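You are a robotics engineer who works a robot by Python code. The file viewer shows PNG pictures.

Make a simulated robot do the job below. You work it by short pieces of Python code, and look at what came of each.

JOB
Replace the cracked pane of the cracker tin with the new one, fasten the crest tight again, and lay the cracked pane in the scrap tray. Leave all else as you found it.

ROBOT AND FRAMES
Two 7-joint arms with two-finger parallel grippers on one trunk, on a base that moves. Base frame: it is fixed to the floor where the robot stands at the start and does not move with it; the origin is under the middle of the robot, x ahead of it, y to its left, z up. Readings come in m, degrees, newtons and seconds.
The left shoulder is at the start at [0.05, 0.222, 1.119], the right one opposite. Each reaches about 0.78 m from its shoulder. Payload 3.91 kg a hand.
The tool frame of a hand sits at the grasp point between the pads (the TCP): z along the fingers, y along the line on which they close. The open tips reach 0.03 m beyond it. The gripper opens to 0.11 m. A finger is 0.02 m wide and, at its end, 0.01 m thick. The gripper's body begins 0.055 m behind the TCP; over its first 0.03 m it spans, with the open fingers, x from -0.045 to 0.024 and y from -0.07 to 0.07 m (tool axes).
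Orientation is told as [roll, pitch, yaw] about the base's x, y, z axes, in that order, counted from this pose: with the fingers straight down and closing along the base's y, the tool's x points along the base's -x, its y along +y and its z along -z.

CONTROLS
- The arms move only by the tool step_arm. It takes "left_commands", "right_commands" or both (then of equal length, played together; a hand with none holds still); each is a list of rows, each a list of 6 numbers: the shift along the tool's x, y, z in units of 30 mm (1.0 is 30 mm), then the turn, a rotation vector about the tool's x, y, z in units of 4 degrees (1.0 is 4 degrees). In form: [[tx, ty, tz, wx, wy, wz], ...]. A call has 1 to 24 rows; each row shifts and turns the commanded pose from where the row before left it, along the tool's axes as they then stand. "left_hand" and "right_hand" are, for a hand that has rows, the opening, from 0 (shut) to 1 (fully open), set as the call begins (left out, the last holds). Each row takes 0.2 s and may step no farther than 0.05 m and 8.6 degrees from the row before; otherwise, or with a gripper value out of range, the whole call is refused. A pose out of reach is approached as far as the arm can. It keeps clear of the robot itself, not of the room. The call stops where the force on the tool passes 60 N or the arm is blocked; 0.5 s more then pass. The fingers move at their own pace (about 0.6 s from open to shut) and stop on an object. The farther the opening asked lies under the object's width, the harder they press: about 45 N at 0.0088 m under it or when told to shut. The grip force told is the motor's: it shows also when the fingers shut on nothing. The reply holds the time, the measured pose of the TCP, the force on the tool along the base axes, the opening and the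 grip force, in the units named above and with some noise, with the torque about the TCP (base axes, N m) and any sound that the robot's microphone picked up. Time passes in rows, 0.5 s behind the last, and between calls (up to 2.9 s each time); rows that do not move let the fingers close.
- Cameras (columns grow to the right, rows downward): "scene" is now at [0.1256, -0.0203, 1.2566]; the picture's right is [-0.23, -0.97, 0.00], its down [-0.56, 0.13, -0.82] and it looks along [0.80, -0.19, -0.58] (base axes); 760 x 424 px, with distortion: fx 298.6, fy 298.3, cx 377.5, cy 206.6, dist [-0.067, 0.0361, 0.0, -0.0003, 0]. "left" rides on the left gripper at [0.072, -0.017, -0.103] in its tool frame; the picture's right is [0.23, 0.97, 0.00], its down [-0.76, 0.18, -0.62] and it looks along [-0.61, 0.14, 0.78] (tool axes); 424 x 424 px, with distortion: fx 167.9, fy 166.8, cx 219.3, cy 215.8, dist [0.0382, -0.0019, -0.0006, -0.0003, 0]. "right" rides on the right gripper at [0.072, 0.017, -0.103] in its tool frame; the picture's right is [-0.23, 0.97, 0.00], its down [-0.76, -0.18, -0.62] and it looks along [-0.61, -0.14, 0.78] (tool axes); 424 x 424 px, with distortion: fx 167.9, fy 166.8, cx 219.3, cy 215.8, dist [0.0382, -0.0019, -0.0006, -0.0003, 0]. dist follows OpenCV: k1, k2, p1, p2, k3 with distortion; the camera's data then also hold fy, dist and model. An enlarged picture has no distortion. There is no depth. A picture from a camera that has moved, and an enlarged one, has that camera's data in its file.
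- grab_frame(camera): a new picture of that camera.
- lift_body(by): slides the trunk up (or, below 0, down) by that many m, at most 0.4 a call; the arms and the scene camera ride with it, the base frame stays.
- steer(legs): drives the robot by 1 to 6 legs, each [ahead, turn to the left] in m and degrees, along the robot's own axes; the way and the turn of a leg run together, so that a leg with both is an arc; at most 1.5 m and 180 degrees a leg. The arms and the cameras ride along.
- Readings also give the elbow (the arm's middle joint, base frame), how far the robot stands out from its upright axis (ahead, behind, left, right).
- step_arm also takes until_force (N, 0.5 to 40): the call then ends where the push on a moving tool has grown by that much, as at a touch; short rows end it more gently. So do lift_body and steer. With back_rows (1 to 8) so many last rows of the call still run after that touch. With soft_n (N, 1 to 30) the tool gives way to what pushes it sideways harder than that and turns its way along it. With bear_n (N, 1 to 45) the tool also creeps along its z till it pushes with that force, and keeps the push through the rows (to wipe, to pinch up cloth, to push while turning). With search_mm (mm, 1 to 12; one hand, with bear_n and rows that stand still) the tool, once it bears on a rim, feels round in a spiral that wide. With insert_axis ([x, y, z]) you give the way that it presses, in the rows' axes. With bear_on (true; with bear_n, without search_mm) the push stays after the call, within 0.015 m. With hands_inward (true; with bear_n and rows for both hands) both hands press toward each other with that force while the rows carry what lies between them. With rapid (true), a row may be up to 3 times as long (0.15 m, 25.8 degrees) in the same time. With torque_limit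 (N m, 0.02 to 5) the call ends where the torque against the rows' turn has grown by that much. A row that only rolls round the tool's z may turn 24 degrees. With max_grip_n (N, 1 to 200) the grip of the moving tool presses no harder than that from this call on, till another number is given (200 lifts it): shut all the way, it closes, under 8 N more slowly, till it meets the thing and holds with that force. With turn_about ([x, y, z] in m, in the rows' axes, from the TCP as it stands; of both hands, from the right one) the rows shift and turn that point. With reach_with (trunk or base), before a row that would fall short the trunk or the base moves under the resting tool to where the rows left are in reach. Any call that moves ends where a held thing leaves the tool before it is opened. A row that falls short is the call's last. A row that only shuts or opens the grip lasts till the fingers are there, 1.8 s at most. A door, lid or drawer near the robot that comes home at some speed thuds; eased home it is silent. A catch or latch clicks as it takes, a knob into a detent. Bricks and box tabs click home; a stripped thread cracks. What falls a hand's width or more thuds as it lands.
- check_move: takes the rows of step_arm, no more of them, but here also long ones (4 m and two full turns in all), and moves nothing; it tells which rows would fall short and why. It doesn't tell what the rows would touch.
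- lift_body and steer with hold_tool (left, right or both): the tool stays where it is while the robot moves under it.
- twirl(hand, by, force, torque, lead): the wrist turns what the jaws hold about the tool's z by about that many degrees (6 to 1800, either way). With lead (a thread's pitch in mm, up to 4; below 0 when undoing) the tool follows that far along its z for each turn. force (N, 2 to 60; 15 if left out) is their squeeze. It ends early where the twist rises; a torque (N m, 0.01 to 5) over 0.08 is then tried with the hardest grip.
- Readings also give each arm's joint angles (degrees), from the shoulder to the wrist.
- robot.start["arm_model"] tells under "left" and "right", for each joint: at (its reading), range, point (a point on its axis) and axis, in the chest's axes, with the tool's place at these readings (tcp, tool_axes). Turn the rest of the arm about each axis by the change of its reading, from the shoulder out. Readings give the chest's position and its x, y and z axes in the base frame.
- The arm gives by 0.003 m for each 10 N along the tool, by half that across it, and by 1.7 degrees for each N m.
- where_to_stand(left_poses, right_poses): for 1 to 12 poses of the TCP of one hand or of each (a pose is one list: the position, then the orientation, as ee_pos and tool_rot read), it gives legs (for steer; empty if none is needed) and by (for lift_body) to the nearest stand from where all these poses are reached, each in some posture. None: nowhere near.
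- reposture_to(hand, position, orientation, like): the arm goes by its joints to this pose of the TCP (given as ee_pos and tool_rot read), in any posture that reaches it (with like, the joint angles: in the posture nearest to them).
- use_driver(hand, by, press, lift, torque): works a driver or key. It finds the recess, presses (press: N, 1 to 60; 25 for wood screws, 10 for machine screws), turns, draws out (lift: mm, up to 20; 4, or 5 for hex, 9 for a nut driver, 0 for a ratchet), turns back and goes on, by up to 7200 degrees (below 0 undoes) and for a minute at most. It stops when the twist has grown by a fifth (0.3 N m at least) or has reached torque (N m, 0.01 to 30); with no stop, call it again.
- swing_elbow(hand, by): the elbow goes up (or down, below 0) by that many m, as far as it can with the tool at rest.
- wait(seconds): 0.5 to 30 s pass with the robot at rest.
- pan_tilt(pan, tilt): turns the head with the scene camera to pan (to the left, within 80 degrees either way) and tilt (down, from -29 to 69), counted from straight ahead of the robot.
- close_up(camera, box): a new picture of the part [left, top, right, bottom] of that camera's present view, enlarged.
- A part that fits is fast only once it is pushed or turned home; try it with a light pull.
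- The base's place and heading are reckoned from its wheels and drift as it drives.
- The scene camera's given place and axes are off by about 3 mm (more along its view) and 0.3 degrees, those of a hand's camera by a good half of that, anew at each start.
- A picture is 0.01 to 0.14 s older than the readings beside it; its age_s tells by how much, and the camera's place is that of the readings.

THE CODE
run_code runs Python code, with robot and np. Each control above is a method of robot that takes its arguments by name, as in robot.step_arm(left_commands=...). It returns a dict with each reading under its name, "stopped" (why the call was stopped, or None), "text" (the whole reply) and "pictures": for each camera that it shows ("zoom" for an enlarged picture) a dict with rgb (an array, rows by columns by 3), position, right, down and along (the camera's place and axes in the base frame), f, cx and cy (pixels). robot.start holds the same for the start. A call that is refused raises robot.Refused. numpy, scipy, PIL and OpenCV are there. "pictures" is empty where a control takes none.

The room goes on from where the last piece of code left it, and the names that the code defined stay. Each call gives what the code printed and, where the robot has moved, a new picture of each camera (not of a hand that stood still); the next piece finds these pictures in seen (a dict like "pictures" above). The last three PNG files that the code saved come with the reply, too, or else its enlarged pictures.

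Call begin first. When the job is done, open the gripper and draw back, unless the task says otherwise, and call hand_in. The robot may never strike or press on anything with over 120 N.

Request:
begin()

```text
The code runs in /workdir/runs/start0.
clock: 0.0
left_ee_pos: [0.3422, 0.0035, 1.0641]
left_tool_rot: [0.0, 0.0, 0.0]
left_wrist_force: [-0.3, 0.3, -0.4]
left_wrist_torque: [0.0, 0.0, -0.02]
left_finger_gap: 0.1101
left_gripper_force: 0.0
left_joint angles: [110.6, 16.9, -85.6, 104.9, -68.2, 94.7, -90.3]
left_elbow: [0.3202, 0.2894, 1.2241]
right_ee_pos: [0.2955, -0.3604, 1.0449]
right_tool_rot: [0.0, -0.1, 0.0]
right_wrist_force: [-0.1, -0.1, 0.0]
right_wrist_torque: [0.0, -0.05, -0.01]
right_finger_gap: 0.1098
right_gripper_force: 0.0
right_joint angles: [49.1, 85.1, -21.4, 125.5, -75.8, 114.3, -138.6]
right_elbow: [0.0848, -0.5176, 1.1118]
trunk travel left (down, up): [-0.361, 0.121]
robot x, y, heading: [0.0017, -0.0002, 0.1]
stands out: [0.395, 0.293, 0.341, 0.583]
chest position: [0.0002, -0.0005, 1.1198]
chest axes: [[1.0, 0.0, 0.0], [0.0, 1.0, 0.0], [0.0, 0.0, 1.0]]
head pan, tilt: [-13.4, 35.1]
at 0 s; pictures: scene, right, left
```

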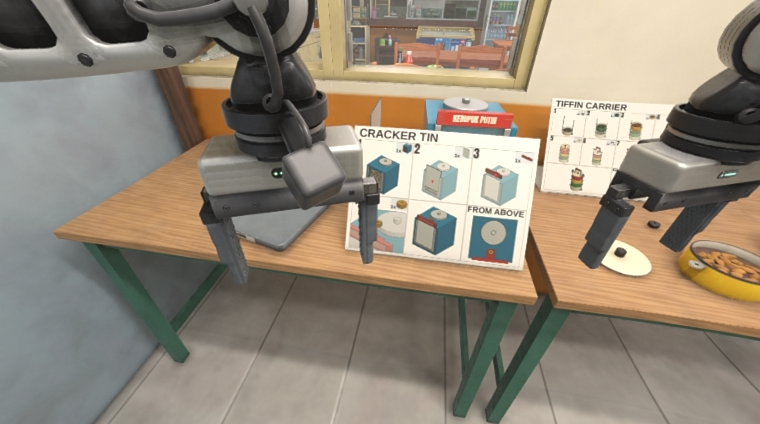

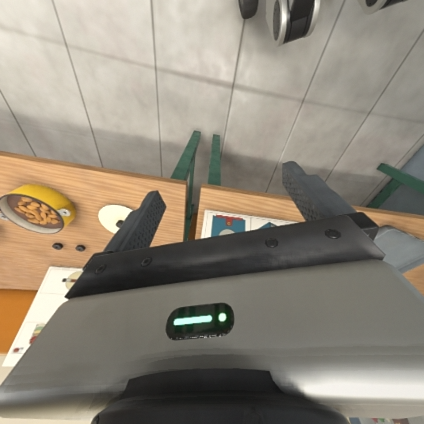

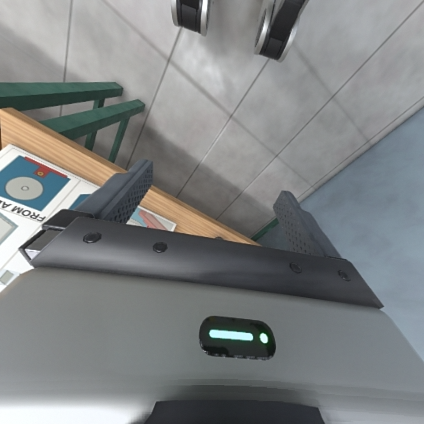

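```python
print(robot.start.keys())
print(robot.start['arm_model'])
r=robot.close_up(camera='scene', box=[335,110,555,280])
print(r['text'])
r=robot.close_up(camera='scene', box=[345,80,555,160])
```

```text
dict_keys(['stopped', 'text', 'clock', 'left_ee_pos', 'left_tool_rot', 'left_wrist_force', 'left_wrist_torque', 'left_finger_gap', 'left_gripper_force', 'left_joint angles', 'left_elbow', 'right_ee_pos', 'right_tool_rot', 'right_wrist_force', 'right_wrist_torque', 'right_finger_gap', 'right_gripper_force', 'right_joint angles', 'right_elbow', 'trunk travel left (down, up)', 'robot x, y, heading', 'stands out', 'chest position', 'chest axes', 'head pan, tilt', 'pictures', 'arm_model'])
{'left': {'at': [110.6, 16.88, -85.57, 104.9, -68.2, 94.67, -90.26], 'range': [[-66.0, 170.0], [-23.0, 147.0], [-147.0, 147.0], [2.0, 144.0], [-164.0, 164.0], [-115.0, 115.0], [-172.0, 172.0]], 'point': [[0.05, 0.1578, 0.0], [0.05, 0.2222, 0.0], [0.13, 0.2482, 0.0301], [0.3214, 0.2896, 0.1037], [0.3405, 0.1984, 0.1186], [0.3415, 0.0032, 0.1346], [0.3415, 0.0032, 0.0796]], 'axis': [[0.0, -1.0, 0.0], [-0.3519, 0.0, 0.936], [-0.8957, -0.2904, -0.3368], [0.3719, -0.0739, -0.9253], [-0.0052, 0.9966, -0.0817], [1.0, 0.0053, 0.0001], [-0.0001, 0.0002, 1.0]], 'slides': [False, False, False, False, False, False, False], 'tcp': [0.3415, 0.0032, -0.0554], 'tool_axes': [[-1.0, -0.0007, -0.0001], [-0.0007, 1.0, -0.0002], [0.0001, -0.0002, -1.0]]}, 'right': {'at': [49.1, 85.11, -21.44, 125.46, -75.76, 114.28, -138.56], 'range': [[-66.0, 170.0], [-23.0, 147.0], [-147.0, 147.0], [2.0, 144.0], [-164.0, 164.0], [-115.0, 115.0], [-172.0, 172.0]], 'point': [[0.05, -0.1578, 0.0], [0.05, -0.2222, 0.0], [0.0558, -0.3112, -0.005], [0.0869, -0.5181, -0.0073], [0.1612, -0.4784, 0.0351], [0.295, -0.3602, 0.1156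], [0.295, -0.3602, 0.0606]], 'axis': [[0.0, -1.0, 0.0], [-0.6547, 0.0, -0.7559], [0.0645, -0.9964, -0.0558], [-0.4617, -0.0794, 0.8835], [0.6832, 0.6034, 0.4113], [-0.6619, 0.7496, -0.0002], [0.0002, -0.0001, -1.0]], 'slides': [False, False, False, False, False, False, False], 'tcp': [0.295, -0.3602, -0.0744], 'tool_axes': [[-1.0, 0.0, -0.0002], [0.0, 1.0, -0.0001], [0.0002, -0.0001, -1.0]]}}
2.42 times; it has an f, cx and cy of its own
at 0 s; pictures: 002_zoom.png, 003_zoom.png
```

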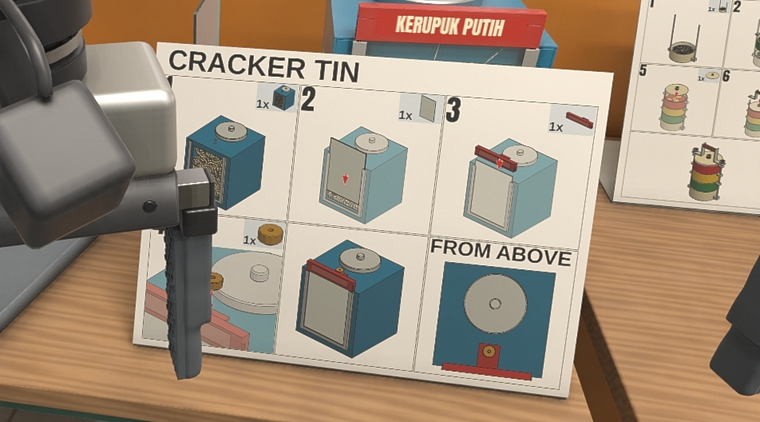

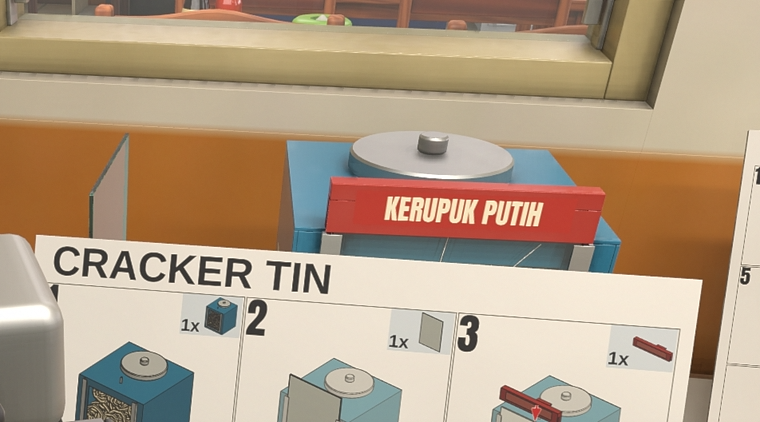

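```python
import numpy as np, cv2
from PIL import Image
from scipy.spatial.transform import Rotation as Rot
np.set_printoptions(precision=4, suppress=True)
R0=np.diag([-1.,1,-1])
def rpy2R(rpy): return Rot.from_euler('xyz',rpy,degrees=True).as_matrix()@R0
def R2rpy(R): return Rot.from_matrix(R@R0.T).as_euler('xyz',degrees=True)
print(robot.start['pictures']['scene'].keys())
r=robot.close_up(camera='scene', box=[345,195,470,265])
r=robot.close_up(camera='scene', box=[410,200,535,270])
r=robot.close_up(camera='scene', box=[405,135,535,210])
```

```text
dict_keys(['position', 'right', 'down', 'along', 'f', 'cx', 'cy', 'fy', 'dist', 'model', 'age_s', 'rgb'])
at 0 s; pictures: 004_zoom.png, 005_zoom.png, 006_zoom.png
```

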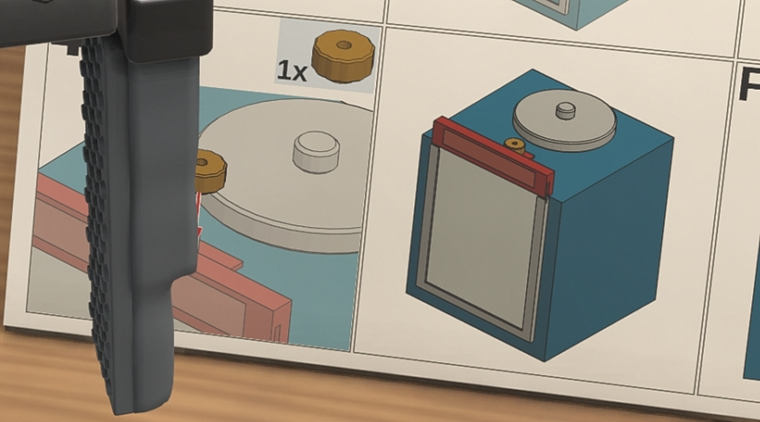

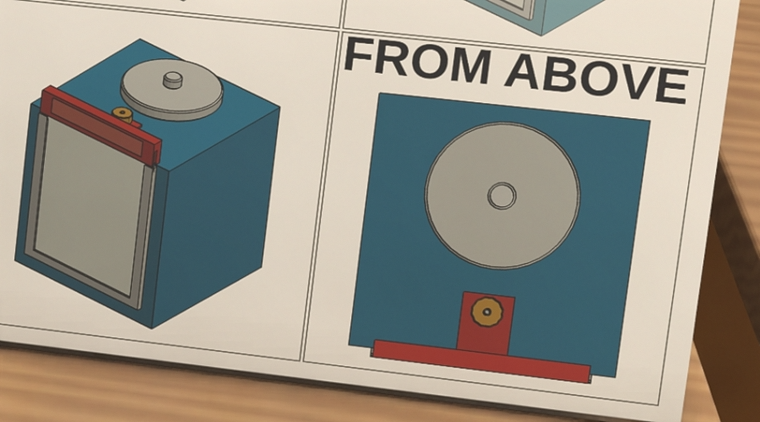

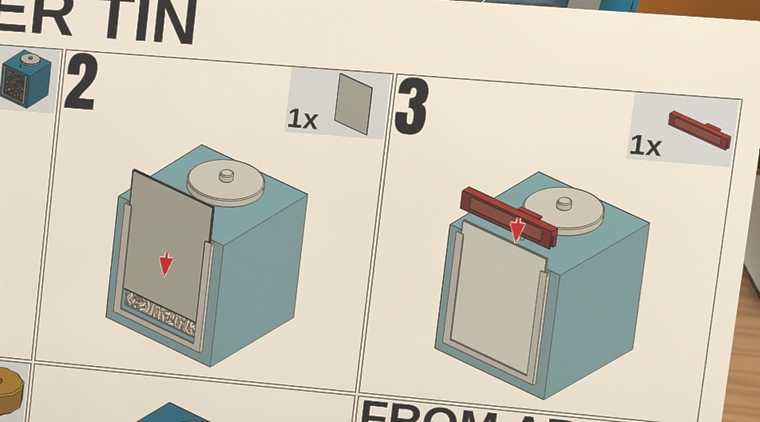

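```python
S=dict(robot.start)
def upd(r):
    global S
    for k,v in r.items():
        if k!='pictures': S[k]=v
    return r
def pose(h): return np.array(S[h+'_ee_pos']), rpy2R(S[h+'_tool_rot'])
def rows_for(p0,Ra,p1,Rb,step=0.03,astep=6,n=None):
    rv=Rot.from_matrix(Ra.T@Rb).as_rotvec()
    d=np.array(p1)-p0
    if n is None: n=max(1,int(np.ceil(max(np.linalg.norm(d)/step, np.degrees(np.linalg.norm(rv))/astep))))
    rows=[];R=Ra.copy()
    for i in range(n):
        t=R.T@(d/n)
        rows.append(list(t/0.03)+list(np.degrees(rv/n)/4))
        R=R@Rot.from_rotvec(rv/n).as_matrix()
    return rows
def brief(h):
    print(h,'pos',S[h+'_ee_pos'],'rot',S[h+'_tool_rot'],'F',S[h+'_wrist_force'],'T',S[h+'_wrist_torque'],'gap',S[h+'_finger_gap'],'grip',S[h+'_gripper_force'],'q',S[h+'_joint angles'],'stop',S['stopped'])
def extra(r):
    ks=[k for k in r.keys() if k not in robot.start.keys()]
    if ks: print({k:r[k] for k in ks})
def move(h,p=None,R=None,d=None,grip=None,step=0.03,astep=6,quiet=False,**kw):
    p0,Ra=pose(h)
    if p is None: p=p0+(np.array(d) if d is not None else 0)
    if R is None: R=Ra
    R=np.array(R,float)
    if R.shape==(3,): R=rpy2R(R)
    rows=rows_for(p0,Ra,p,R,step,astep)
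    for i in range(0,len(rows),24):
        a={h+'_commands':[[float(x) for x in rr] for rr in rows[i:i+24]]}
        if grip is not None: a[h+'_hand']=grip
        r=upd(robot.step_arm(**a,**kw))
        extra(r)
        if r['stopped']: break
    if not quiet: brief(h)
    return r
def chk(h,p,R):
    p0,Ra=pose(h)
    R=np.array(R,float)
    if R.shape==(3,): R=rpy2R(R)
    rows=rows_for(p0,Ra,p,R,n=12)
    r=robot.check_move(**{h+'_commands':[[float(x) for x in rr] for rr in rows]})
    print(r['text'])
    return r
r=upd(robot.lift_body(by=0.115)); print(r['text'])
chk('left',[0.30,0.33,1.18],[0,0,0])
```

```text
clock: 2.0
left_ee_pos: [0.3413, 0.0022, 1.179]
left_tool_rot: [0.0, 0.0, 0.1]
left_wrist_force: [0.9, -1.2, 0.8]
left_wrist_torque: [0.04, 0.0, 0.0]
left_finger_gap: 0.1101
left_gripper_force: 0.0
left_joint angles: [110.6, 16.9, -85.6, 104.9, -68.2, 94.7, -90.2]
left_elbow: [0.3194, 0.2897, 1.3365]
right_ee_pos: [0.2962, -0.3616, 1.1593]
right_tool_rot: [-0.1, 0.0, 0.0]
right_wrist_force: [0.1, 0.0, -0.3]
right_wrist_torque: [0.02, -0.01, 0.0]
right_finger_gap: 0.1098
right_gripper_force: 0.1
right_joint angles: [50.2, 85.3, -22.7, 125.5, -75.7, 114.1, -138.6]
right_elbow: [0.0837, -0.5191, 1.2283]
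trunk travel left (down, up): [-0.476, 0.006]
robot x, y, heading: [0.0017, -0.0002, 0.1]
stands out: [0.395, 0.293, 0.341, 0.583]
chest position: [0.0004, 0.0002, 1.234]
chest axes: [[1.0, 0.0, -0.0002], [0.0, 1.0, 0.0001], [0.0002, -0.0001, 1.0]]
head pan, tilt: [-13.4, 35.1]
every row is in reach
at 2 s; pictures: scene, right, left
```

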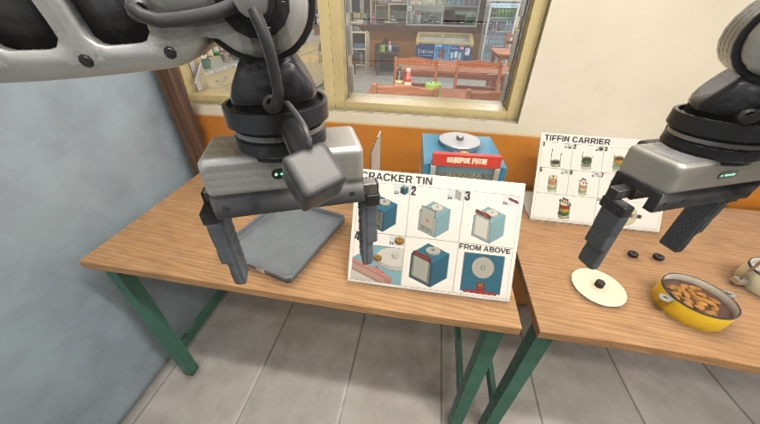

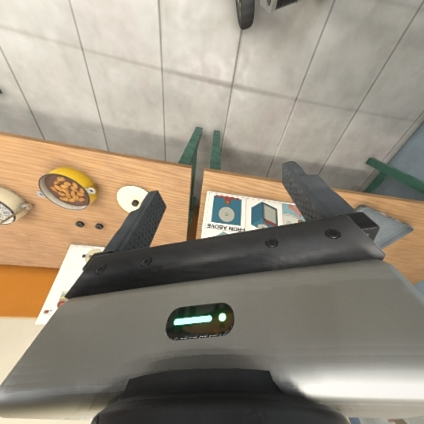

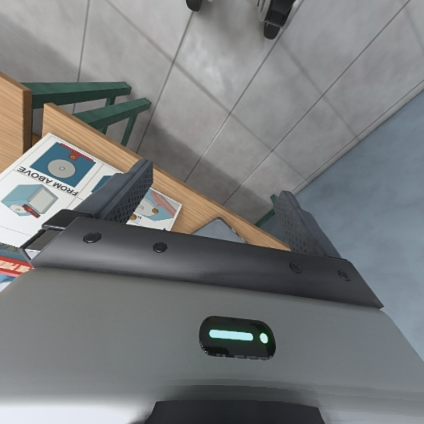

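```python
def ray(pic,u,v):
    fx=pic['f']; fy=pic.get('fy',fx) or fx
    K=np.array([[fx,0,pic['cx']],[0,fy,pic['cy']],[0,0,1.]])
    dist=pic.get('dist',None)
    if dist is not None:
        x,y=cv2.undistortPoints(np.array([[[u,v]]],float),K,np.array(dist,float))[0,0]
    else: x,y=(u-pic['cx'])/fx,(v-pic['cy'])/fy
    d=np.array(pic['right'])*x+np.array(pic['down'])*y+np.array(pic['along'])
    return np.array(pic['position'],float),d/np.linalg.norm(d)
def onz(pic,u,v,z):
    o,d=ray(pic,u,v); return o+d*(z-o[2])/d[2]
def onplane(pic,u,v,p,n):
    o,d=ray(pic,u,v); n=np.array(n); return o+d*((np.array(p)-o)@n)/(d@n)
def tri(*obs):
    A=np.zeros((3,3));b=np.zeros(3);rs=[]
    for pic,u,v in obs:
        o,d=ray(pic,u,v);M=np.eye(3)-np.outer(d,d);A+=M;b+=M@o;rs.append((o,M))
    p=np.linalg.solve(A,b)
    return p,[round(float(np.linalg.norm(M@(p-o))),4) for o,M in rs]
def proj(pic,P):
    P=np.atleast_2d(np.array(P,float))-np.array(pic['position'])
    c=np.stack([P@np.array(pic['right']),P@np.array(pic['down']),P@np.array(pic['along'])],1)
    fx=pic['f']; fy=pic.get('fy',fx) or fx
    K=np.array([[fx,0,pic['cx']],[0,fy,pic['cy']],[0,0,1.]])
    dist=pic.get('dist',None)
    dist=np.zeros(5) if dist is None else np.array(dist,float)
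    return cv2.projectPoints(c,np.zeros(3),np.zeros(3),K,dist)[0][:,0]
s0=robot.start['pictures']['scene']; s1=seen['scene']
print('wall', onz(s0,160,345,0), onz(s0,107,423,0))
print('table corner L', tri((s0,55,233),(s1,81,263)))
print('table corner R', tri((s0,537,297),(s1,521,329)))
print('card TL', tri((s0,380,127),(s1,379,171)))
print('card TR', tri((s0,541,139),(s1,525,183)))
print('card BR', tri((s0,523,270),(s1,509,301)))
print('knob', tri((s0,466,99),(s1,460,135)))
print('pane top', tri((s0,381,98),(s1,380,131)))
```

```text
wall [1.0375 0.7663 0.    ] [0.7574 0.8414 0.    ]
table corner L (array([0.9019, 0.6797, 0.7528]), [0.0, 0.0])
table corner R (array([ 0.4227, -0.4264,  0.7608]), [0.0001, 0.0001])
card TL (array([ 0.7685, -0.1778,  1.0142]), [0.0009, 0.0009])
card TR (array([ 0.6418, -0.5126,  1.0069]), [0.0019, 0.0019])
card BR (array([ 0.5027, -0.4509,  0.7516]), [0.0012, 0.0012])
knob (array([ 0.9486, -0.4882,  1.0124]), [0.0004, 0.0004])
pane top (array([ 1.1004, -0.2622,  0.9882]), [0.0013, 0.0013])
at 2 s; pictures: none, as the robot has not moved
```

```python
move('left',[0.28,0.36,1.18],[0,0,0])
r=upd(robot.pan_tilt(pan=-15,tilt=28))
r=robot.close_up(camera='scene', box=[200,120,560,350])
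```

```text
{"left joints allow a turn about the tool's z of": [30.0, -310.0]}
left pos [0.2798, 0.3617, 1.1802] rot [-0.1, 0.0, 0.0] F [0.6, 0.0, 0.4] T [-0.01, 0.01, 0.01] gap 0.1101 grip 0.0 q [106.5, 89.0, -75.9, 126.2, -70.4, 114.0, -138.5] stop None
at 6 s; pictures: scene, left, 012_zoom.png
```

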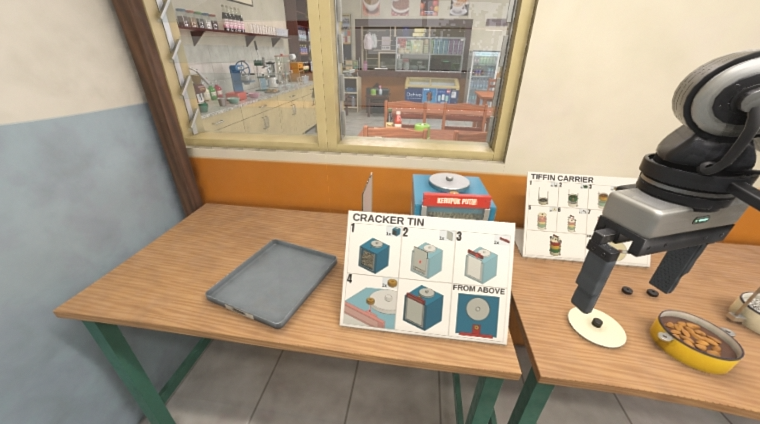

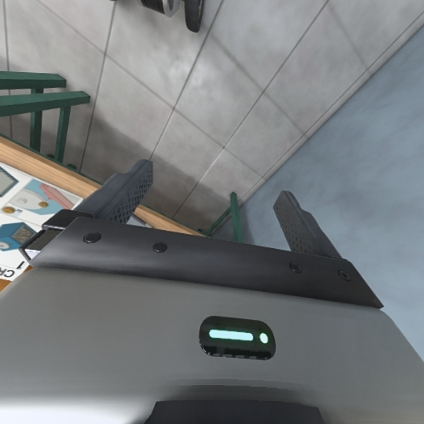

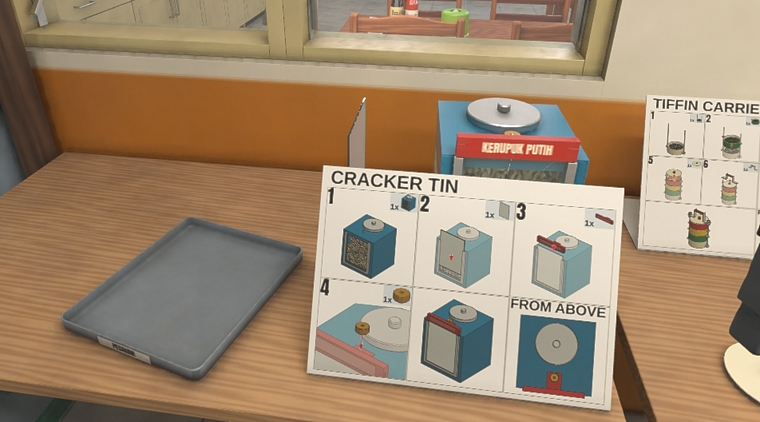

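```python
s2=seen['scene']
z1=robot.close_up(camera='scene', box=[200,270,320,337])['pictures']['zoom']
z2=robot.close_up(camera='scene', box=[350,155,510,244])['pictures']['zoom']
z3=robot.close_up(camera='scene', box=[335,265,435,335])['pictures']['zoom']
for n,(u,v) in dict(FL=(54,312),FR=(521,374),BL=(205,203),trayA=(207,296),trayB=(280,327),trayC=(337,259),trayD=(275,241),cardBL=(340,326),cardBR=(506,345)).items():
    print(n,onz(s2,u,v,0.755))
```

```text
FL [0.9032 0.6846 0.755 ]
FR [ 0.4262 -0.4308  0.755 ]
BL [1.5103 0.443  0.755 ]
trayA [0.8613 0.2945 0.755 ]
trayB [0.6962 0.085  0.755 ]
trayC [ 0.9399 -0.0976  0.755 ]
trayD [1.104  0.1104 0.755 ]
cardBL [ 0.6614 -0.0653  0.755 ]
cardBR [ 0.4991 -0.4441  0.755 ]
at 6 s; pictures: 014_zoom.png, 015_zoom.png, 016_zoom.png
```

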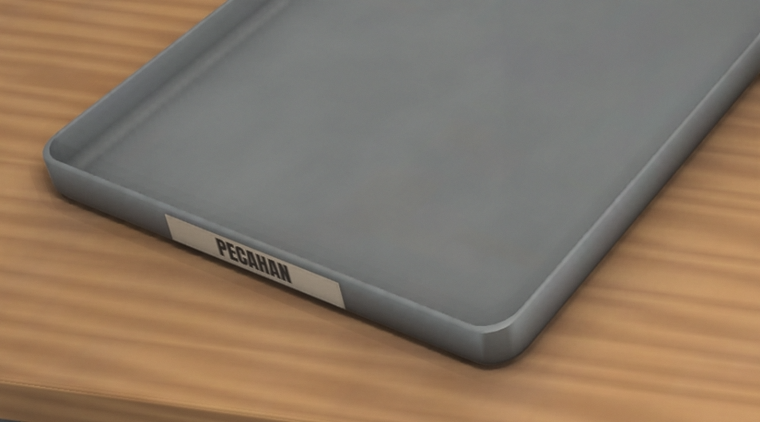

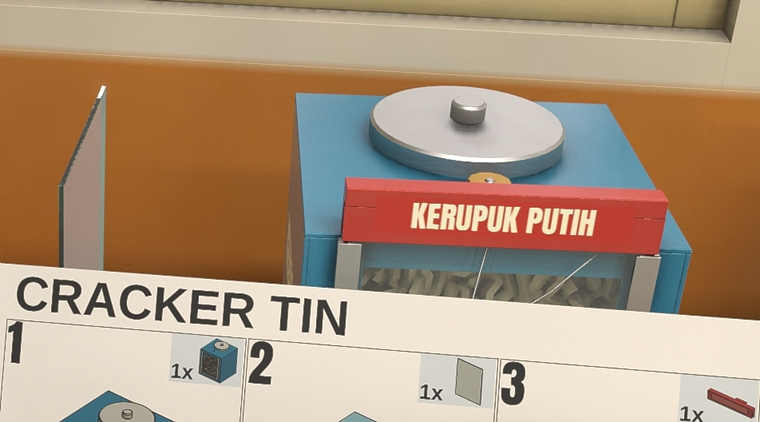

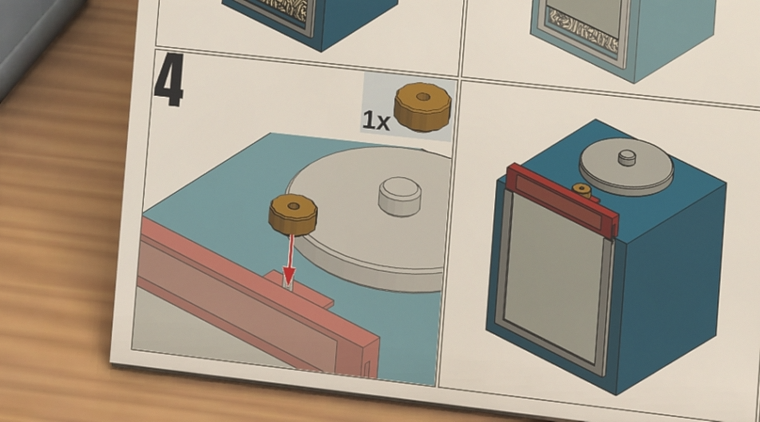

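```python
r=upd(robot.pan_tilt(pan=-15,tilt=69))
O=np.array([0.4262,-0.4308,0]);th=np.radians(-23.15)
U=np.array([np.cos(th),np.sin(th),0]);V=np.array([-np.sin(th),np.cos(th),0]);Z=np.array([0,0,1.])
def T2B(u,v,z): return O+u*U+v*V+z*Z
def B2T(p): p=np.array(p)-O; return np.array([p@U,p@V,p[2]])
for h in ['left','right']:
    for yaw in [-23,67,-113]:
        try:
            r=robot.where_to_stand(**{h+'_poses':[list(map(float,T2B(0.42,0.15,1.0)))+[0,0,yaw],list(map(float,T2B(0.38,0.15,1.25)))+[0,0,yaw]]})
            print(h,yaw,r['text'])
        except Exception as e: print(e)
```

```text
left -23 legs: [[0.0, -14.0], [0.3092, 0.0], [0.0, -76.0]]
by: 0.0
left 67 legs: [[0.0, -14.0], [0.3092, 0.0], [0.0, -76.0]]
by: 0.0
left -113 legs: [[0.0, -14.0], [0.3092, 0.0], [0.0, -76.0]]
by: 0.0
right -23 legs: [[0.0, -14.0], [0.3092, 0.0], [0.0, 44.0]]
by: 0.0
right 67 legs: [[0.0, -14.0], [0.3092, 0.0], [0.0, 44.0]]
by: 0.0
right -113 legs: [[0.0, -14.0], [0.3092, 0.0], [0.0, 44.0]]
by: 0.0
at 8 s; pictures: scene
```

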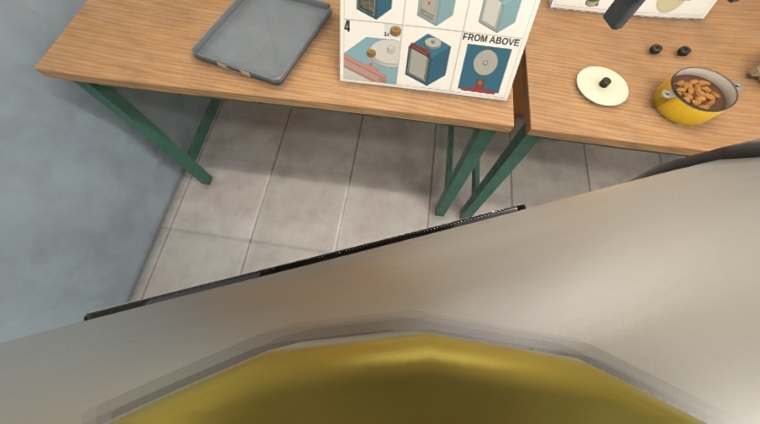

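```python
upd(robot.pan_tilt(pan=-15,tilt=35))
l0=robot.start['pictures']['left']; r0=robot.start['pictures']['right']
print(onz(l0,190,30,0.05),onz(l0,272,58,0.05),onz(r0,290,42,0.05),onz(r0,247,17,0.05))
chk('left',[0.36,0.36,1.15],[0,45,0])
move('left',[0.36,0.36,1.15],[0,45,0])
print(S['stands out'])
```

```text
[ 0.1407 -0.1779  0.05  ] [0.1395 0.2125 0.05  ] [ 0.1757 -0.0076  0.05  ] [ 0.0602 -0.186   0.05  ]
every row is in reach
{"left joints allow a turn about the tool's z of": [10.0, -330.0]}
left pos [0.3597, 0.3588, 1.1514] rot [-0.3, 45.0, -0.1] F [0.4, -0.2, 0.5] T [-0.01, -0.02, 0.0] gap 0.1101 grip 0.1 q [130.5, 45.7, -145.9, 82.0, -44.4, 115.4, -161.5] stop None
[0.549, 0.293, 0.498, 0.583]
at 11 s; pictures: scene, left
```

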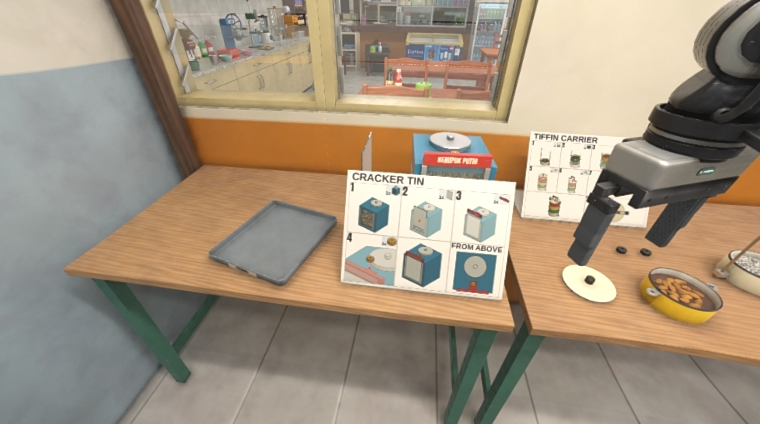

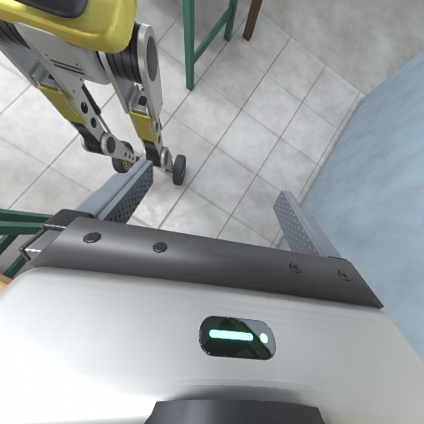

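```python
def save(pic,name,scale=1):
    im=Image.fromarray(np.array(pic['rgb']).astype(np.uint8))
    if scale!=1: im=im.resize((int(im.width*scale),int(im.height*scale)),Image.LANCZOS)
    im.save(name)
def zoom(cam,box):
    return robot.close_up(camera=cam,box=[int(b) for b in box])['pictures']['zoom']
lA=seen['left']
zA=zoom('left',[0,0,220,220])
chk('left',[0.36,0.36,0.95],[0,70,20])
```

```text
left hand would fall short: row 11, 12 (row 11: joint 3, 6 at its end (1 is at the shoulder); short by 0.008 m and 2.0 degrees; no clear posture reaches the last pose from here; it does with the base 0.1 m ahead and 0.0 to the left; it does with the tool turned by [7.0, -9.0, -10.0] degrees about the base axes; with reach_with the robot looks for a place from which the rows are in reach)
at 11 s; pictures: scene, 029_zoom.png
```

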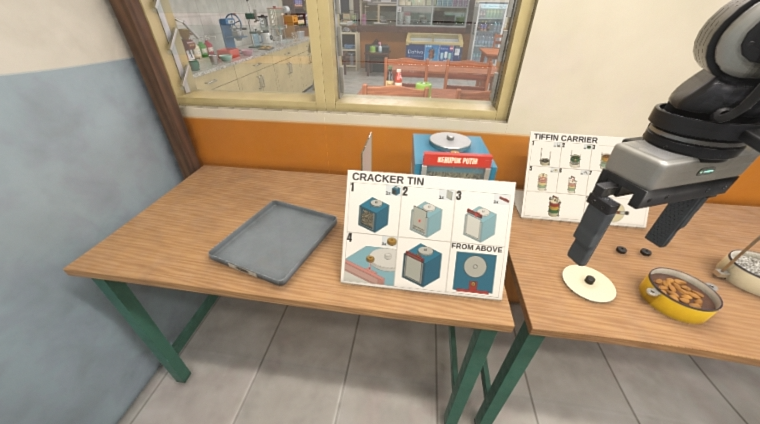

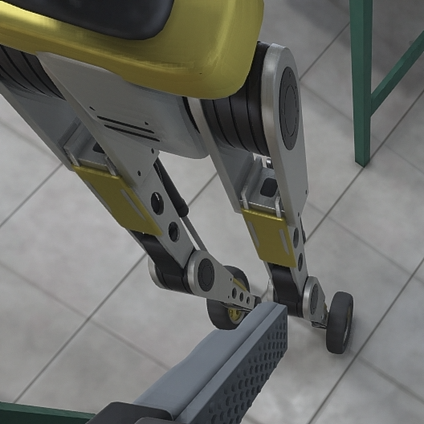

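```python
r=chk('left',[0.20,0.42,0.98],[-25,45,20])
if 'every row' in r['text']:
    move('left',[0.20,0.42,0.98],[-25,45,20])
    lB=robot.grab_frame(camera='left')['pictures']['left']
    save(lB,'a.png',2)
    print(S['stands out'])
```

```text
every row is in reach
{"left joints allow a turn about the tool's z of": [20.0, -330.0]}
left pos [0.2019, 0.4224, 0.98] rot [-24.6, 44.9, 19.9] F [-0.7, 0.0, 0.3] T [-0.01, 0.03, -0.02] gap 0.1101 grip 0.2 q [100.3, 98.2, -124.5, 97.0, -56.4, 99.1, -154.8] stop None
[0.343, 0.293, 0.589, 0.583]
at 14 s; pictures: scene, left, a.png
```

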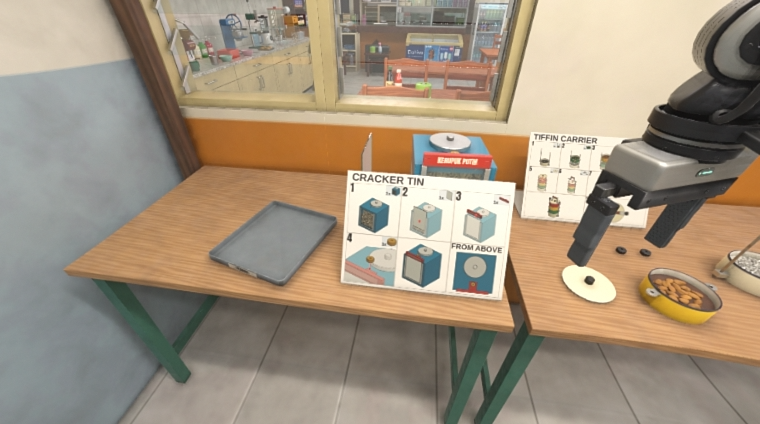

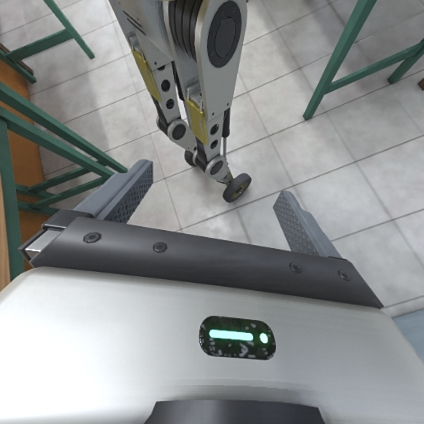

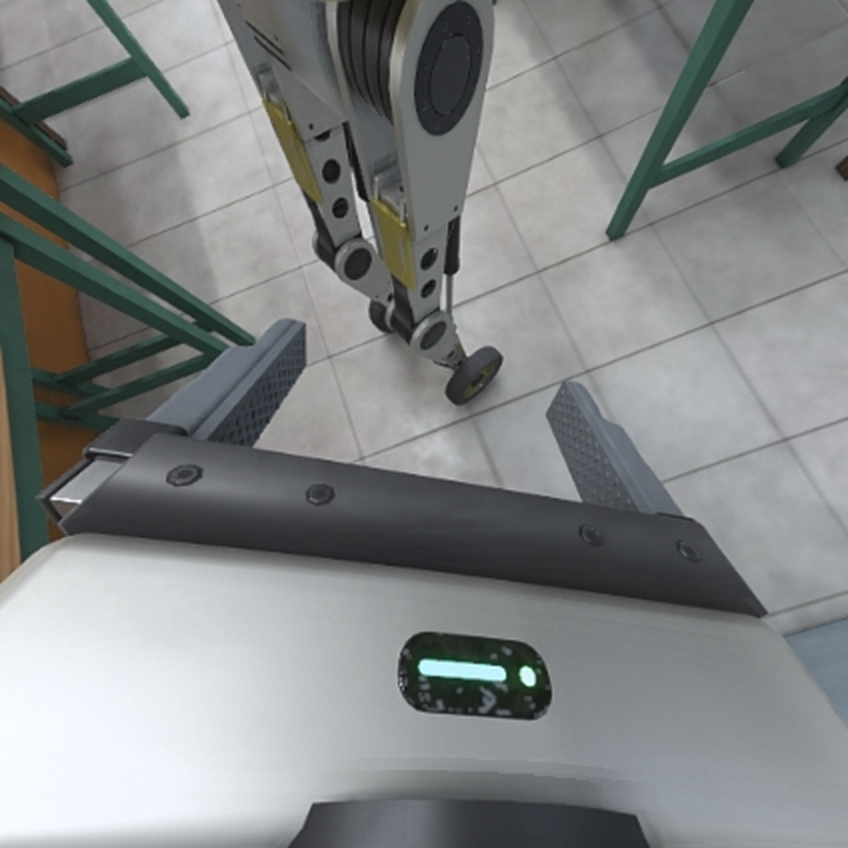

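```python
print('hip L',tri((zA,290,108),(lB,449/2,68/2)))
print('knee L',tri((zA,314,298),(lB,432/2,335/2)))
print('knee R',tri((zA,206,275),(lB,356/2,261/2)))
print('wheel L',tri((zA,342,322),(lB,476/2,378/2)))
print('torso front bottom corner', onz(zA,238,92,0.93))
print('table leg', B2T(onz(s0,463,415,0)), B2T(onz(s0,494,420,0)), B2T(onz(s0,182,360,0)))
print('back table leg', onz(lB,617/2,238/2,0))
```

```text
hip L (array([-0.0266,  0.1726,  0.8675]), [0.0, 0.0])
knee L (array([0.0624, 0.1669, 0.503 ]), [0.0015, 0.0015])
knee R (array([ 0.0622, -0.0664,  0.5056]), [0.0017, 0.0017])
wheel L (array([-0.023 ,  0.1918,  0.1456]), [0.0043, 0.0043])
torso front bottom corner [0.0351 0.1451 0.93  ]
table leg [0.0472 0.02   0.    ] [ 0.049 -0.092  0.   ] [0.0492 1.1958 0.    ]
back table leg [-0.7428  0.14    0.    ]
at 14 s; pictures: none, as the robot has not moved
```

```python
move('left',[0.28,0.36,1.18],[0,0,0])
upd(robot.pan_tilt(pan=-80,tilt=35))
```

```text
{"left joints allow a turn about the tool's z of": [30.0, -310.0]}
left pos [0.2793, 0.3579, 1.1781] rot [0.2, -0.2, 0.3] F [0.5, 0.7, 0.5] T [0.0, 0.01, 0.02] gap 0.1101 grip 0.1 q [117.6, 89.1, -87.6, 127.1, -70.8, 113.2, -137.8] stop None
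at 18 s; pictures: scene, left
```

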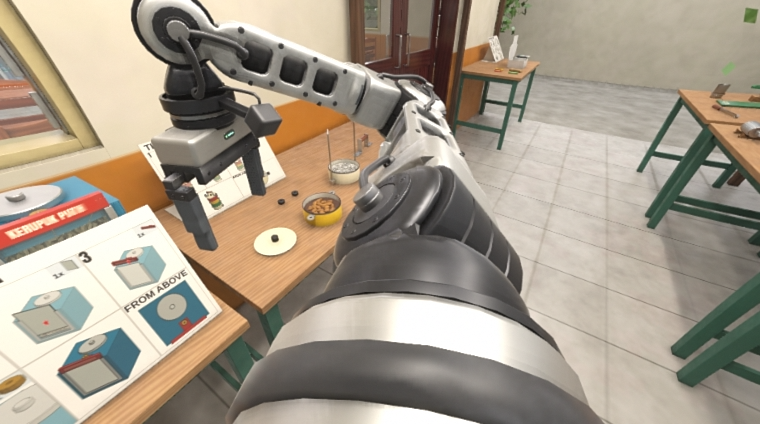

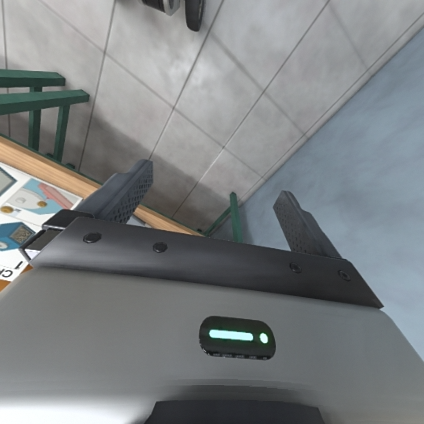

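```python
upd(robot.pan_tilt(pan=20,tilt=42))
r=upd(robot.steer(legs=[[0,-43.3],[0.27,0]]))
print(r['text'])
print(B2T(S['chest position']))
```

```text
clock: 23.8
left_ee_pos: [0.6479, -0.1193, 1.177]
left_tool_rot: [0.1, 0.2, -43.2]
left_wrist_force: [-0.7, -1.3, -0.4]
left_wrist_torque: [0.03, 0.06, 0.0]
left_finger_gap: 0.1101
left_gripper_force: 0.0
left_joint angles: [117.4, 89.0, -87.5, 126.9, -70.6, 113.3, -137.8]
left_elbow: [0.6023, 0.1395, 1.2456]
right_ee_pos: [0.1637, -0.652, 1.1598]
right_tool_rot: [0.0, 0.1, -43.5]
right_wrist_force: [0.9, 0.7, 0.1]
right_wrist_torque: [0.03, 0.04, 0.0]
right_finger_gap: 0.1098
right_gripper_force: 0.0
right_joint angles: [48.1, 85.2, -20.9, 125.6, -75.9, 114.0, -138.6]
right_elbow: [-0.1014, -0.6233, 1.2296]
trunk travel left (down, up): [-0.478, 0.004]
robot x, y, heading: [0.2016, -0.1835, -43.5]
stands out: [0.346, 0.293, 0.581, 0.583]
chest position: [0.1993, -0.1878, 1.236]
chest axes: [[0.7251, -0.6886, -0.0023], [0.6886, 0.7251, 0.0], [0.0017, -0.0016, 1.0]]
head pan, tilt: [20.1, 42.1]
[-0.3042  0.1342  1.236 ]
at 24 s; pictures: scene, right, left
```

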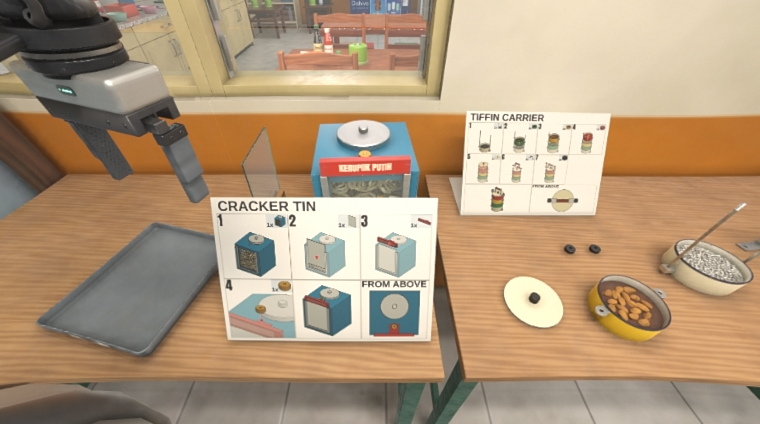

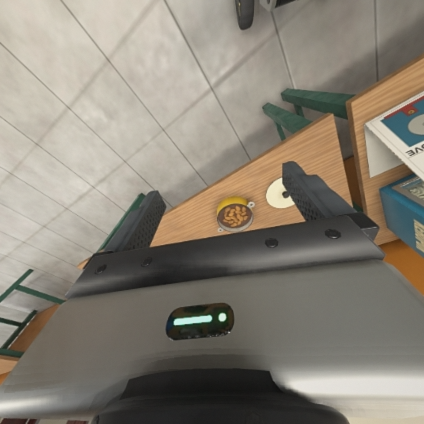

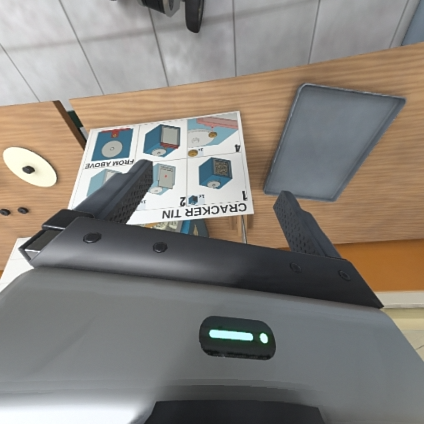

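```python
s3=seen['scene']
print(B2T(onz(s3,443,377,0.755)),B2T(onz(s3,100,379,0.755)))
r=upd(robot.steer(legs=[[0.105,0],[0,-4]]))
print(r['text'])
print(B2T(S['chest position']))
upd(robot.pan_tilt(pan=30,tilt=45))
```

```text
[ 0.0075 -0.0047  0.755 ] [0.0059 0.6406 0.755 ]
clock: 27.6
left_ee_pos: [0.6854, -0.1543, 1.1782]
left_tool_rot: [0.1, 0.0, -43.2]
left_wrist_force: [0.9, -1.1, 0.2]
left_wrist_torque: [0.0, -0.01, 0.0]
left_finger_gap: 0.1101
left_gripper_force: 0.1
left_joint angles: [117.4, 89.1, -87.5, 126.9, -70.6, 113.3, -137.8]
left_elbow: [0.6486, 0.1058, 1.2476]
right_ee_pos: [0.2018, -0.6875, 1.1593]
right_tool_rot: [0.0, 0.1, -43.5]
right_wrist_force: [-0.4, 0.0, -0.3]
right_wrist_torque: [-0.01, 0.04, 0.0]
right_finger_gap: 0.1098
right_gripper_force: 0.0
right_joint angles: [48.1, 85.3, -20.9, 125.7, -75.9, 113.9, -138.6]
right_elbow: [-0.0603, -0.6585, 1.2292]
trunk travel left (down, up): [-0.478, 0.004]
robot x, y, heading: [0.2345, -0.2207, -43.3]
stands out: [0.343, 0.293, 0.581, 0.583]
chest position: [0.2353, -0.2229, 1.2368]
chest axes: [[0.7256, -0.6881, 0.0], [0.6881, 0.7256, 0.0], [0.0, 0.0, 1.0]]
head pan, tilt: [20.1, 42.1]
stops so far: 1
stopped in leg 1: the robot was blocked (the scanner: something stands in the base's way); the commanded pose is now the measured one
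[-0.2573  0.1161  1.2368]
at 29 s; pictures: scene, right, left
```

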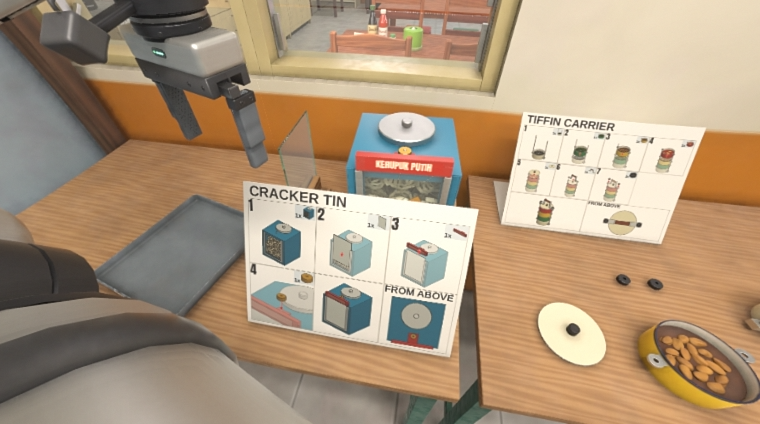

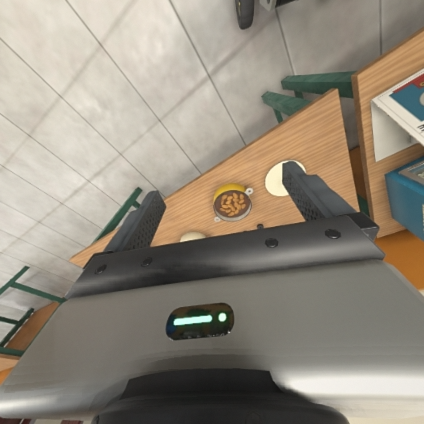

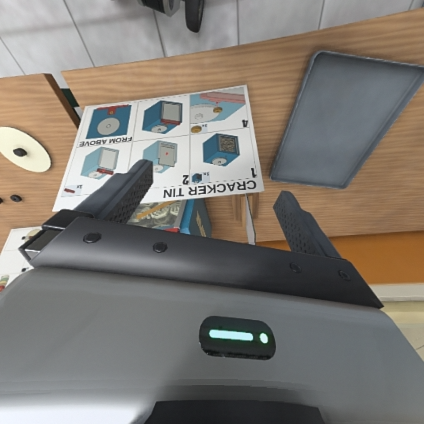

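```python
s4=seen['scene']
z4a=zoom('scene',[335,105,475,215])
z4b=zoom('scene',[240,105,380,205])
z4c=zoom('left',[200,170,290,260])
```

```text
at 29 s; pictures: 045_zoom.png, 046_zoom.png, 047_zoom.png
```

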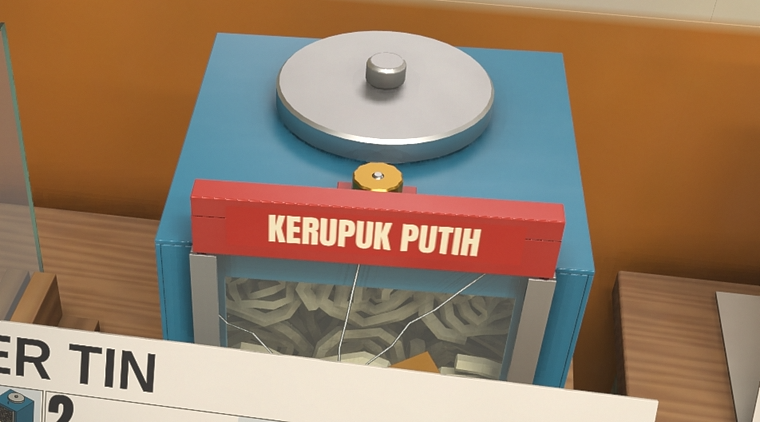

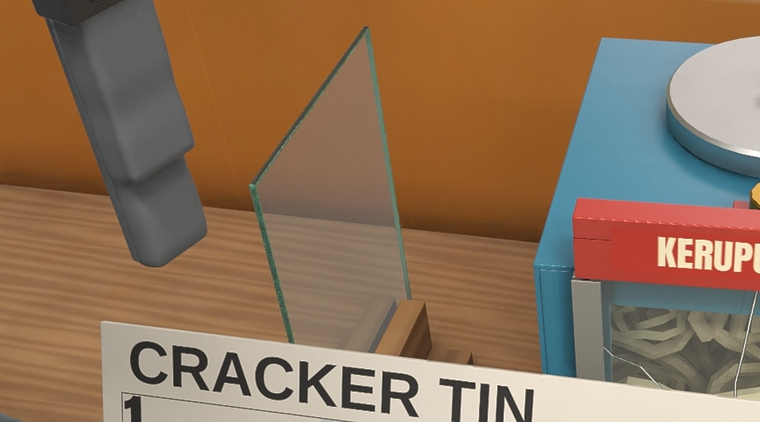

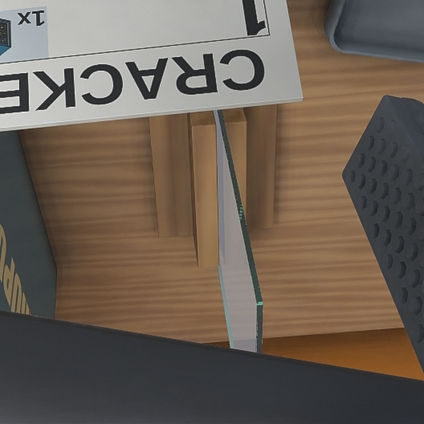

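```python
def tt(*obs):
    p,e=tri(*obs); return B2T(p),e
print('pane near top',tt((z4b,254,185),(z4c,260,304)), tt((z4b,254,185),(z2,61,185)))
print('pane far top',tt((z4b,367,28),(z2,103,87)))
print('nut',tt((z4a,378,176),(z2,490,180)))
print('crest TL front',tt((z4a,192,196),(z2,344,192)))
print('crest TR front',tt((z4a,565,221),(z2,669,204)))
print('crest BL front',tt((z4a,193,252),(z2,342,240)))
print('tin FL',tt((z4a,156,240),(z2,303,236)))
print('tin FR',tt((z4a,594,271),(z2,692,252)))
print('tin BL',tt((z4a,218,33),(z2,296,93)))
print('tin BR',tt((z4a,563,53),(z2,607,104)))
print('card TL',tt((s4,243,181),(s2,348,210)),'TR',tt((s4,478,208),(s2,516,223)))
```

```text
pane near top (array([0.3553, 0.4159, 0.9948]), [0.0035, 0.0035]) (array([0.3641, 0.4187, 0.9932]), [0.0008, 0.0008])
pane far top (array([0.5455, 0.4209, 0.9897]), [0.0008, 0.0008])
nut (array([0.3813, 0.1469, 1.0069]), [0.0013, 0.0013])
crest TL front (array([0.3313, 0.2387, 1.0169]), [0.0004, 0.0004])
crest TR front (array([0.34  , 0.0486, 1.0181]), [0.0006, 0.0006])
crest BL front (array([0.3202, 0.2375, 0.9896]), [0.001, 0.001])
tin FL (array([0.3343, 0.2613, 0.9835]), [0.0006, 0.0006])
tin FR (array([0.3463, 0.0277, 0.9839]), [0.001, 0.001])
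tin BL (array([0.5683, 0.275 , 0.9841]), [0.0009, 0.0009])
tin BR (array([0.5867, 0.0406, 0.9809]), [0.0018, 0.0018])
card TL (array([0.2335, 0.4321, 1.0072]), [0.0011, 0.0011]) TR (array([0.2362, 0.0068, 1.0033]), [0.0, 0.0])
at 29 s; pictures: none, as the robot has not moved
```

```python
from scipy.optimize import least_squares
AM=robot.start['arm_model']
def fk(h,q):
    m=AM[h]; T=np.eye(4); pts=[]
    for i in range(7):
        a=np.array(m['axis'][i]); a=a/np.linalg.norm(a); p=np.array(m['point'][i])
        pts.append(T[:3,:3]@p+T[:3,3])
        R=Rot.from_rotvec(a*np.radians(q[i]-m['at'][i])).as_matrix()
        Ti=np.eye(4);Ti[:3,:3]=R;Ti[:3,3]=p-R@p
        T=T@Ti
    return T[:3,:3]@np.array(m['tcp'])+T[:3,3], T[:3,:3]@np.array(m['tool_axes']).T, np.array(pts)
def chest():
    return np.array(S['chest position']), np.array(S['chest axes']).T
def ik(h,p,R,cp=None,cR=None,seeds=None,n=12,rng=np.random.default_rng(0)):
    if cp is None: cp,cR=chest()
    R=np.array(R,float)
    if R.shape==(3,): R=rpy2R(R)
    pl=cR.T@(np.array(p)-cp); Rl=cR.T@R
    lo,hi=np.array(AM[h]['range']).T; mid=(lo+hi)/2; half=(hi-lo)/2
    def f(q):
        a,b,_=fk(h,q)
        return np.r_[(a-pl)*1000,Rot.from_matrix(b.T@Rl).as_rotvec()*300,0.5*((q-mid)/half)**4]
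    out=[]
    if seeds is None: seeds=[np.clip(S[h+'_joint angles'],lo+1,hi-1)]+[mid+half*rng.uniform(-.8,.8,7) for _ in range(n)]
    for s in seeds:
        r=least_squares(f,s,bounds=(lo,hi),max_nfev=60)
        e=np.linalg.norm(r.fun[:6])
        if e<2: 
            marg=np.min(np.minimum(r.x-lo,hi-r.x))
            el=cR@fk(h,r.x)[2][3]+cp
            out.append((round(marg,1),np.round(r.x,0),np.round(B2T(el),3)))
    out.sort(key=lambda x:-x[0])
    return out
cp,cR=chest()
a,b,_=fk('left',S['left_joint angles']); print(cR@a+cp,S['left_ee_pos'],R2rpy(cR@b))
import time;t=time.time()
for hd in [-60,-70]:
    cRr=Rot.from_euler('z',hd,degrees=True).as_matrix()
    for name,p,yaw in [('nut',(0.381,0.147,1.025),157),('up',(0.34,0.147,1.24),-113),('up',(0.34,0.147,1.24),67),('new',(0.455,0.42,1.0),157),('newup',(0.455,0.42,1.1),157)]:
        o=ik('left',T2B(*p),[0,0,yaw],cp,cRr,n=2)
        print(hd,name,yaw,o[:2])
print(time.time()-t)
```

```text
[ 0.6847 -0.1545  1.1785] [0.6854, -0.1543, 1.1782] [  0.0499   0.0699 -43.1191]
-60 nut 157 [(np.float64(30.2), array([ 92.,  61., -97.,  78., -88.,  85.,  54.]), array([0.196, 0.367, 1.24 ]))]
-60 up -113 [(np.float64(13.5), array([-31., 133.,  33.,  78., -54.,  92., 140.]), array([0.141, 0.355, 1.41 ])), (np.float64(7.5), array([ 131.,  -15.,  114.,   78., -131.,  -89., -106.]), array([0.059, 0.079, 1.422]))]
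-60 up 67 [(np.float64(10.8), array([ 132.,   56., -116.,   78.,  -70.,  104.,  -34.]), array([0.171, 0.368, 1.353])), (np.float64(6.6), array([ 129.,  -16.,  111.,   78., -128.,  -91.,   72.]), array([0.061, 0.073, 1.413]))]
-60 new 157 []
-60 newup 157 [(np.float64(28.1), array([106.,  33., 102.,  40.,  66.,  87., -35.]), array([0.208, 0.271, 1.297]))]
-70 nut 157 [(np.float64(15.4), array([-36., 132.,  -5.,  88., -44.,  52.,  40.]), array([0.193, 0.288, 1.383]))]
-70 up -113 [(np.float64(18.4), array([ -9., 129.,   8.,  87., -52.,  90., 139.]), array([0.14 , 0.355, 1.419])), (np.float64(1.5), array([ 138.,   73., -114.,   87.,  103., -114.,  -29.]), array([0.195, 0.366, 1.311]))]
-70 up 67 [(np.float64(14.7), array([ 137.,   -8.,  111.,   87.,   43.,   84., -110.]), array([0.065, 0.062, 1.448])), (np.float64(12.1), array([ 127.,  -11.,   99.,   87.,   54.,   91., -117.]), array([0.076, 0.032, 1.411]))]
-70 new 157 []
-70 newup 157 [(np.float64(29.5), array([ -4., 105., -16.,  48., -66.,  85.,   2.]), array([0.167, 0.412, 1.305])), (np.float64(23.4), array([101.,  43.,  88.,  48.,  80.,  92., -44.]), array([0.234, 0.234, 1.278]))]
5.3750927448272705
at 29 s; pictures: none, as the robot has not moved
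```

```python
r=upd(robot.steer(legs=[[0,-24]]))
print(r['stopped'],S['robot x, y, heading'],B2T(S['chest position']))
upd(robot.pan_tilt(pan=48,tilt=42))
brief('left')
print(B2T(S['left_ee_pos']))
```

```text
None [0.2341, -0.2268, -67.8] [-0.2574  0.1161  1.2368]
left pos [0.6721, -0.3434, 1.1773] rot [0.1, 0.1, -67.1] F [0.4, 0.6, 0.3] T [-0.02, -0.01, 0.01] gap 0.1101 grip 0.1 q [117.3, 89.0, -87.5, 126.9, -70.7, 113.2, -137.8] stop None
[0.1917 0.177  1.1773]
at 32 s; pictures: scene, right, left
```

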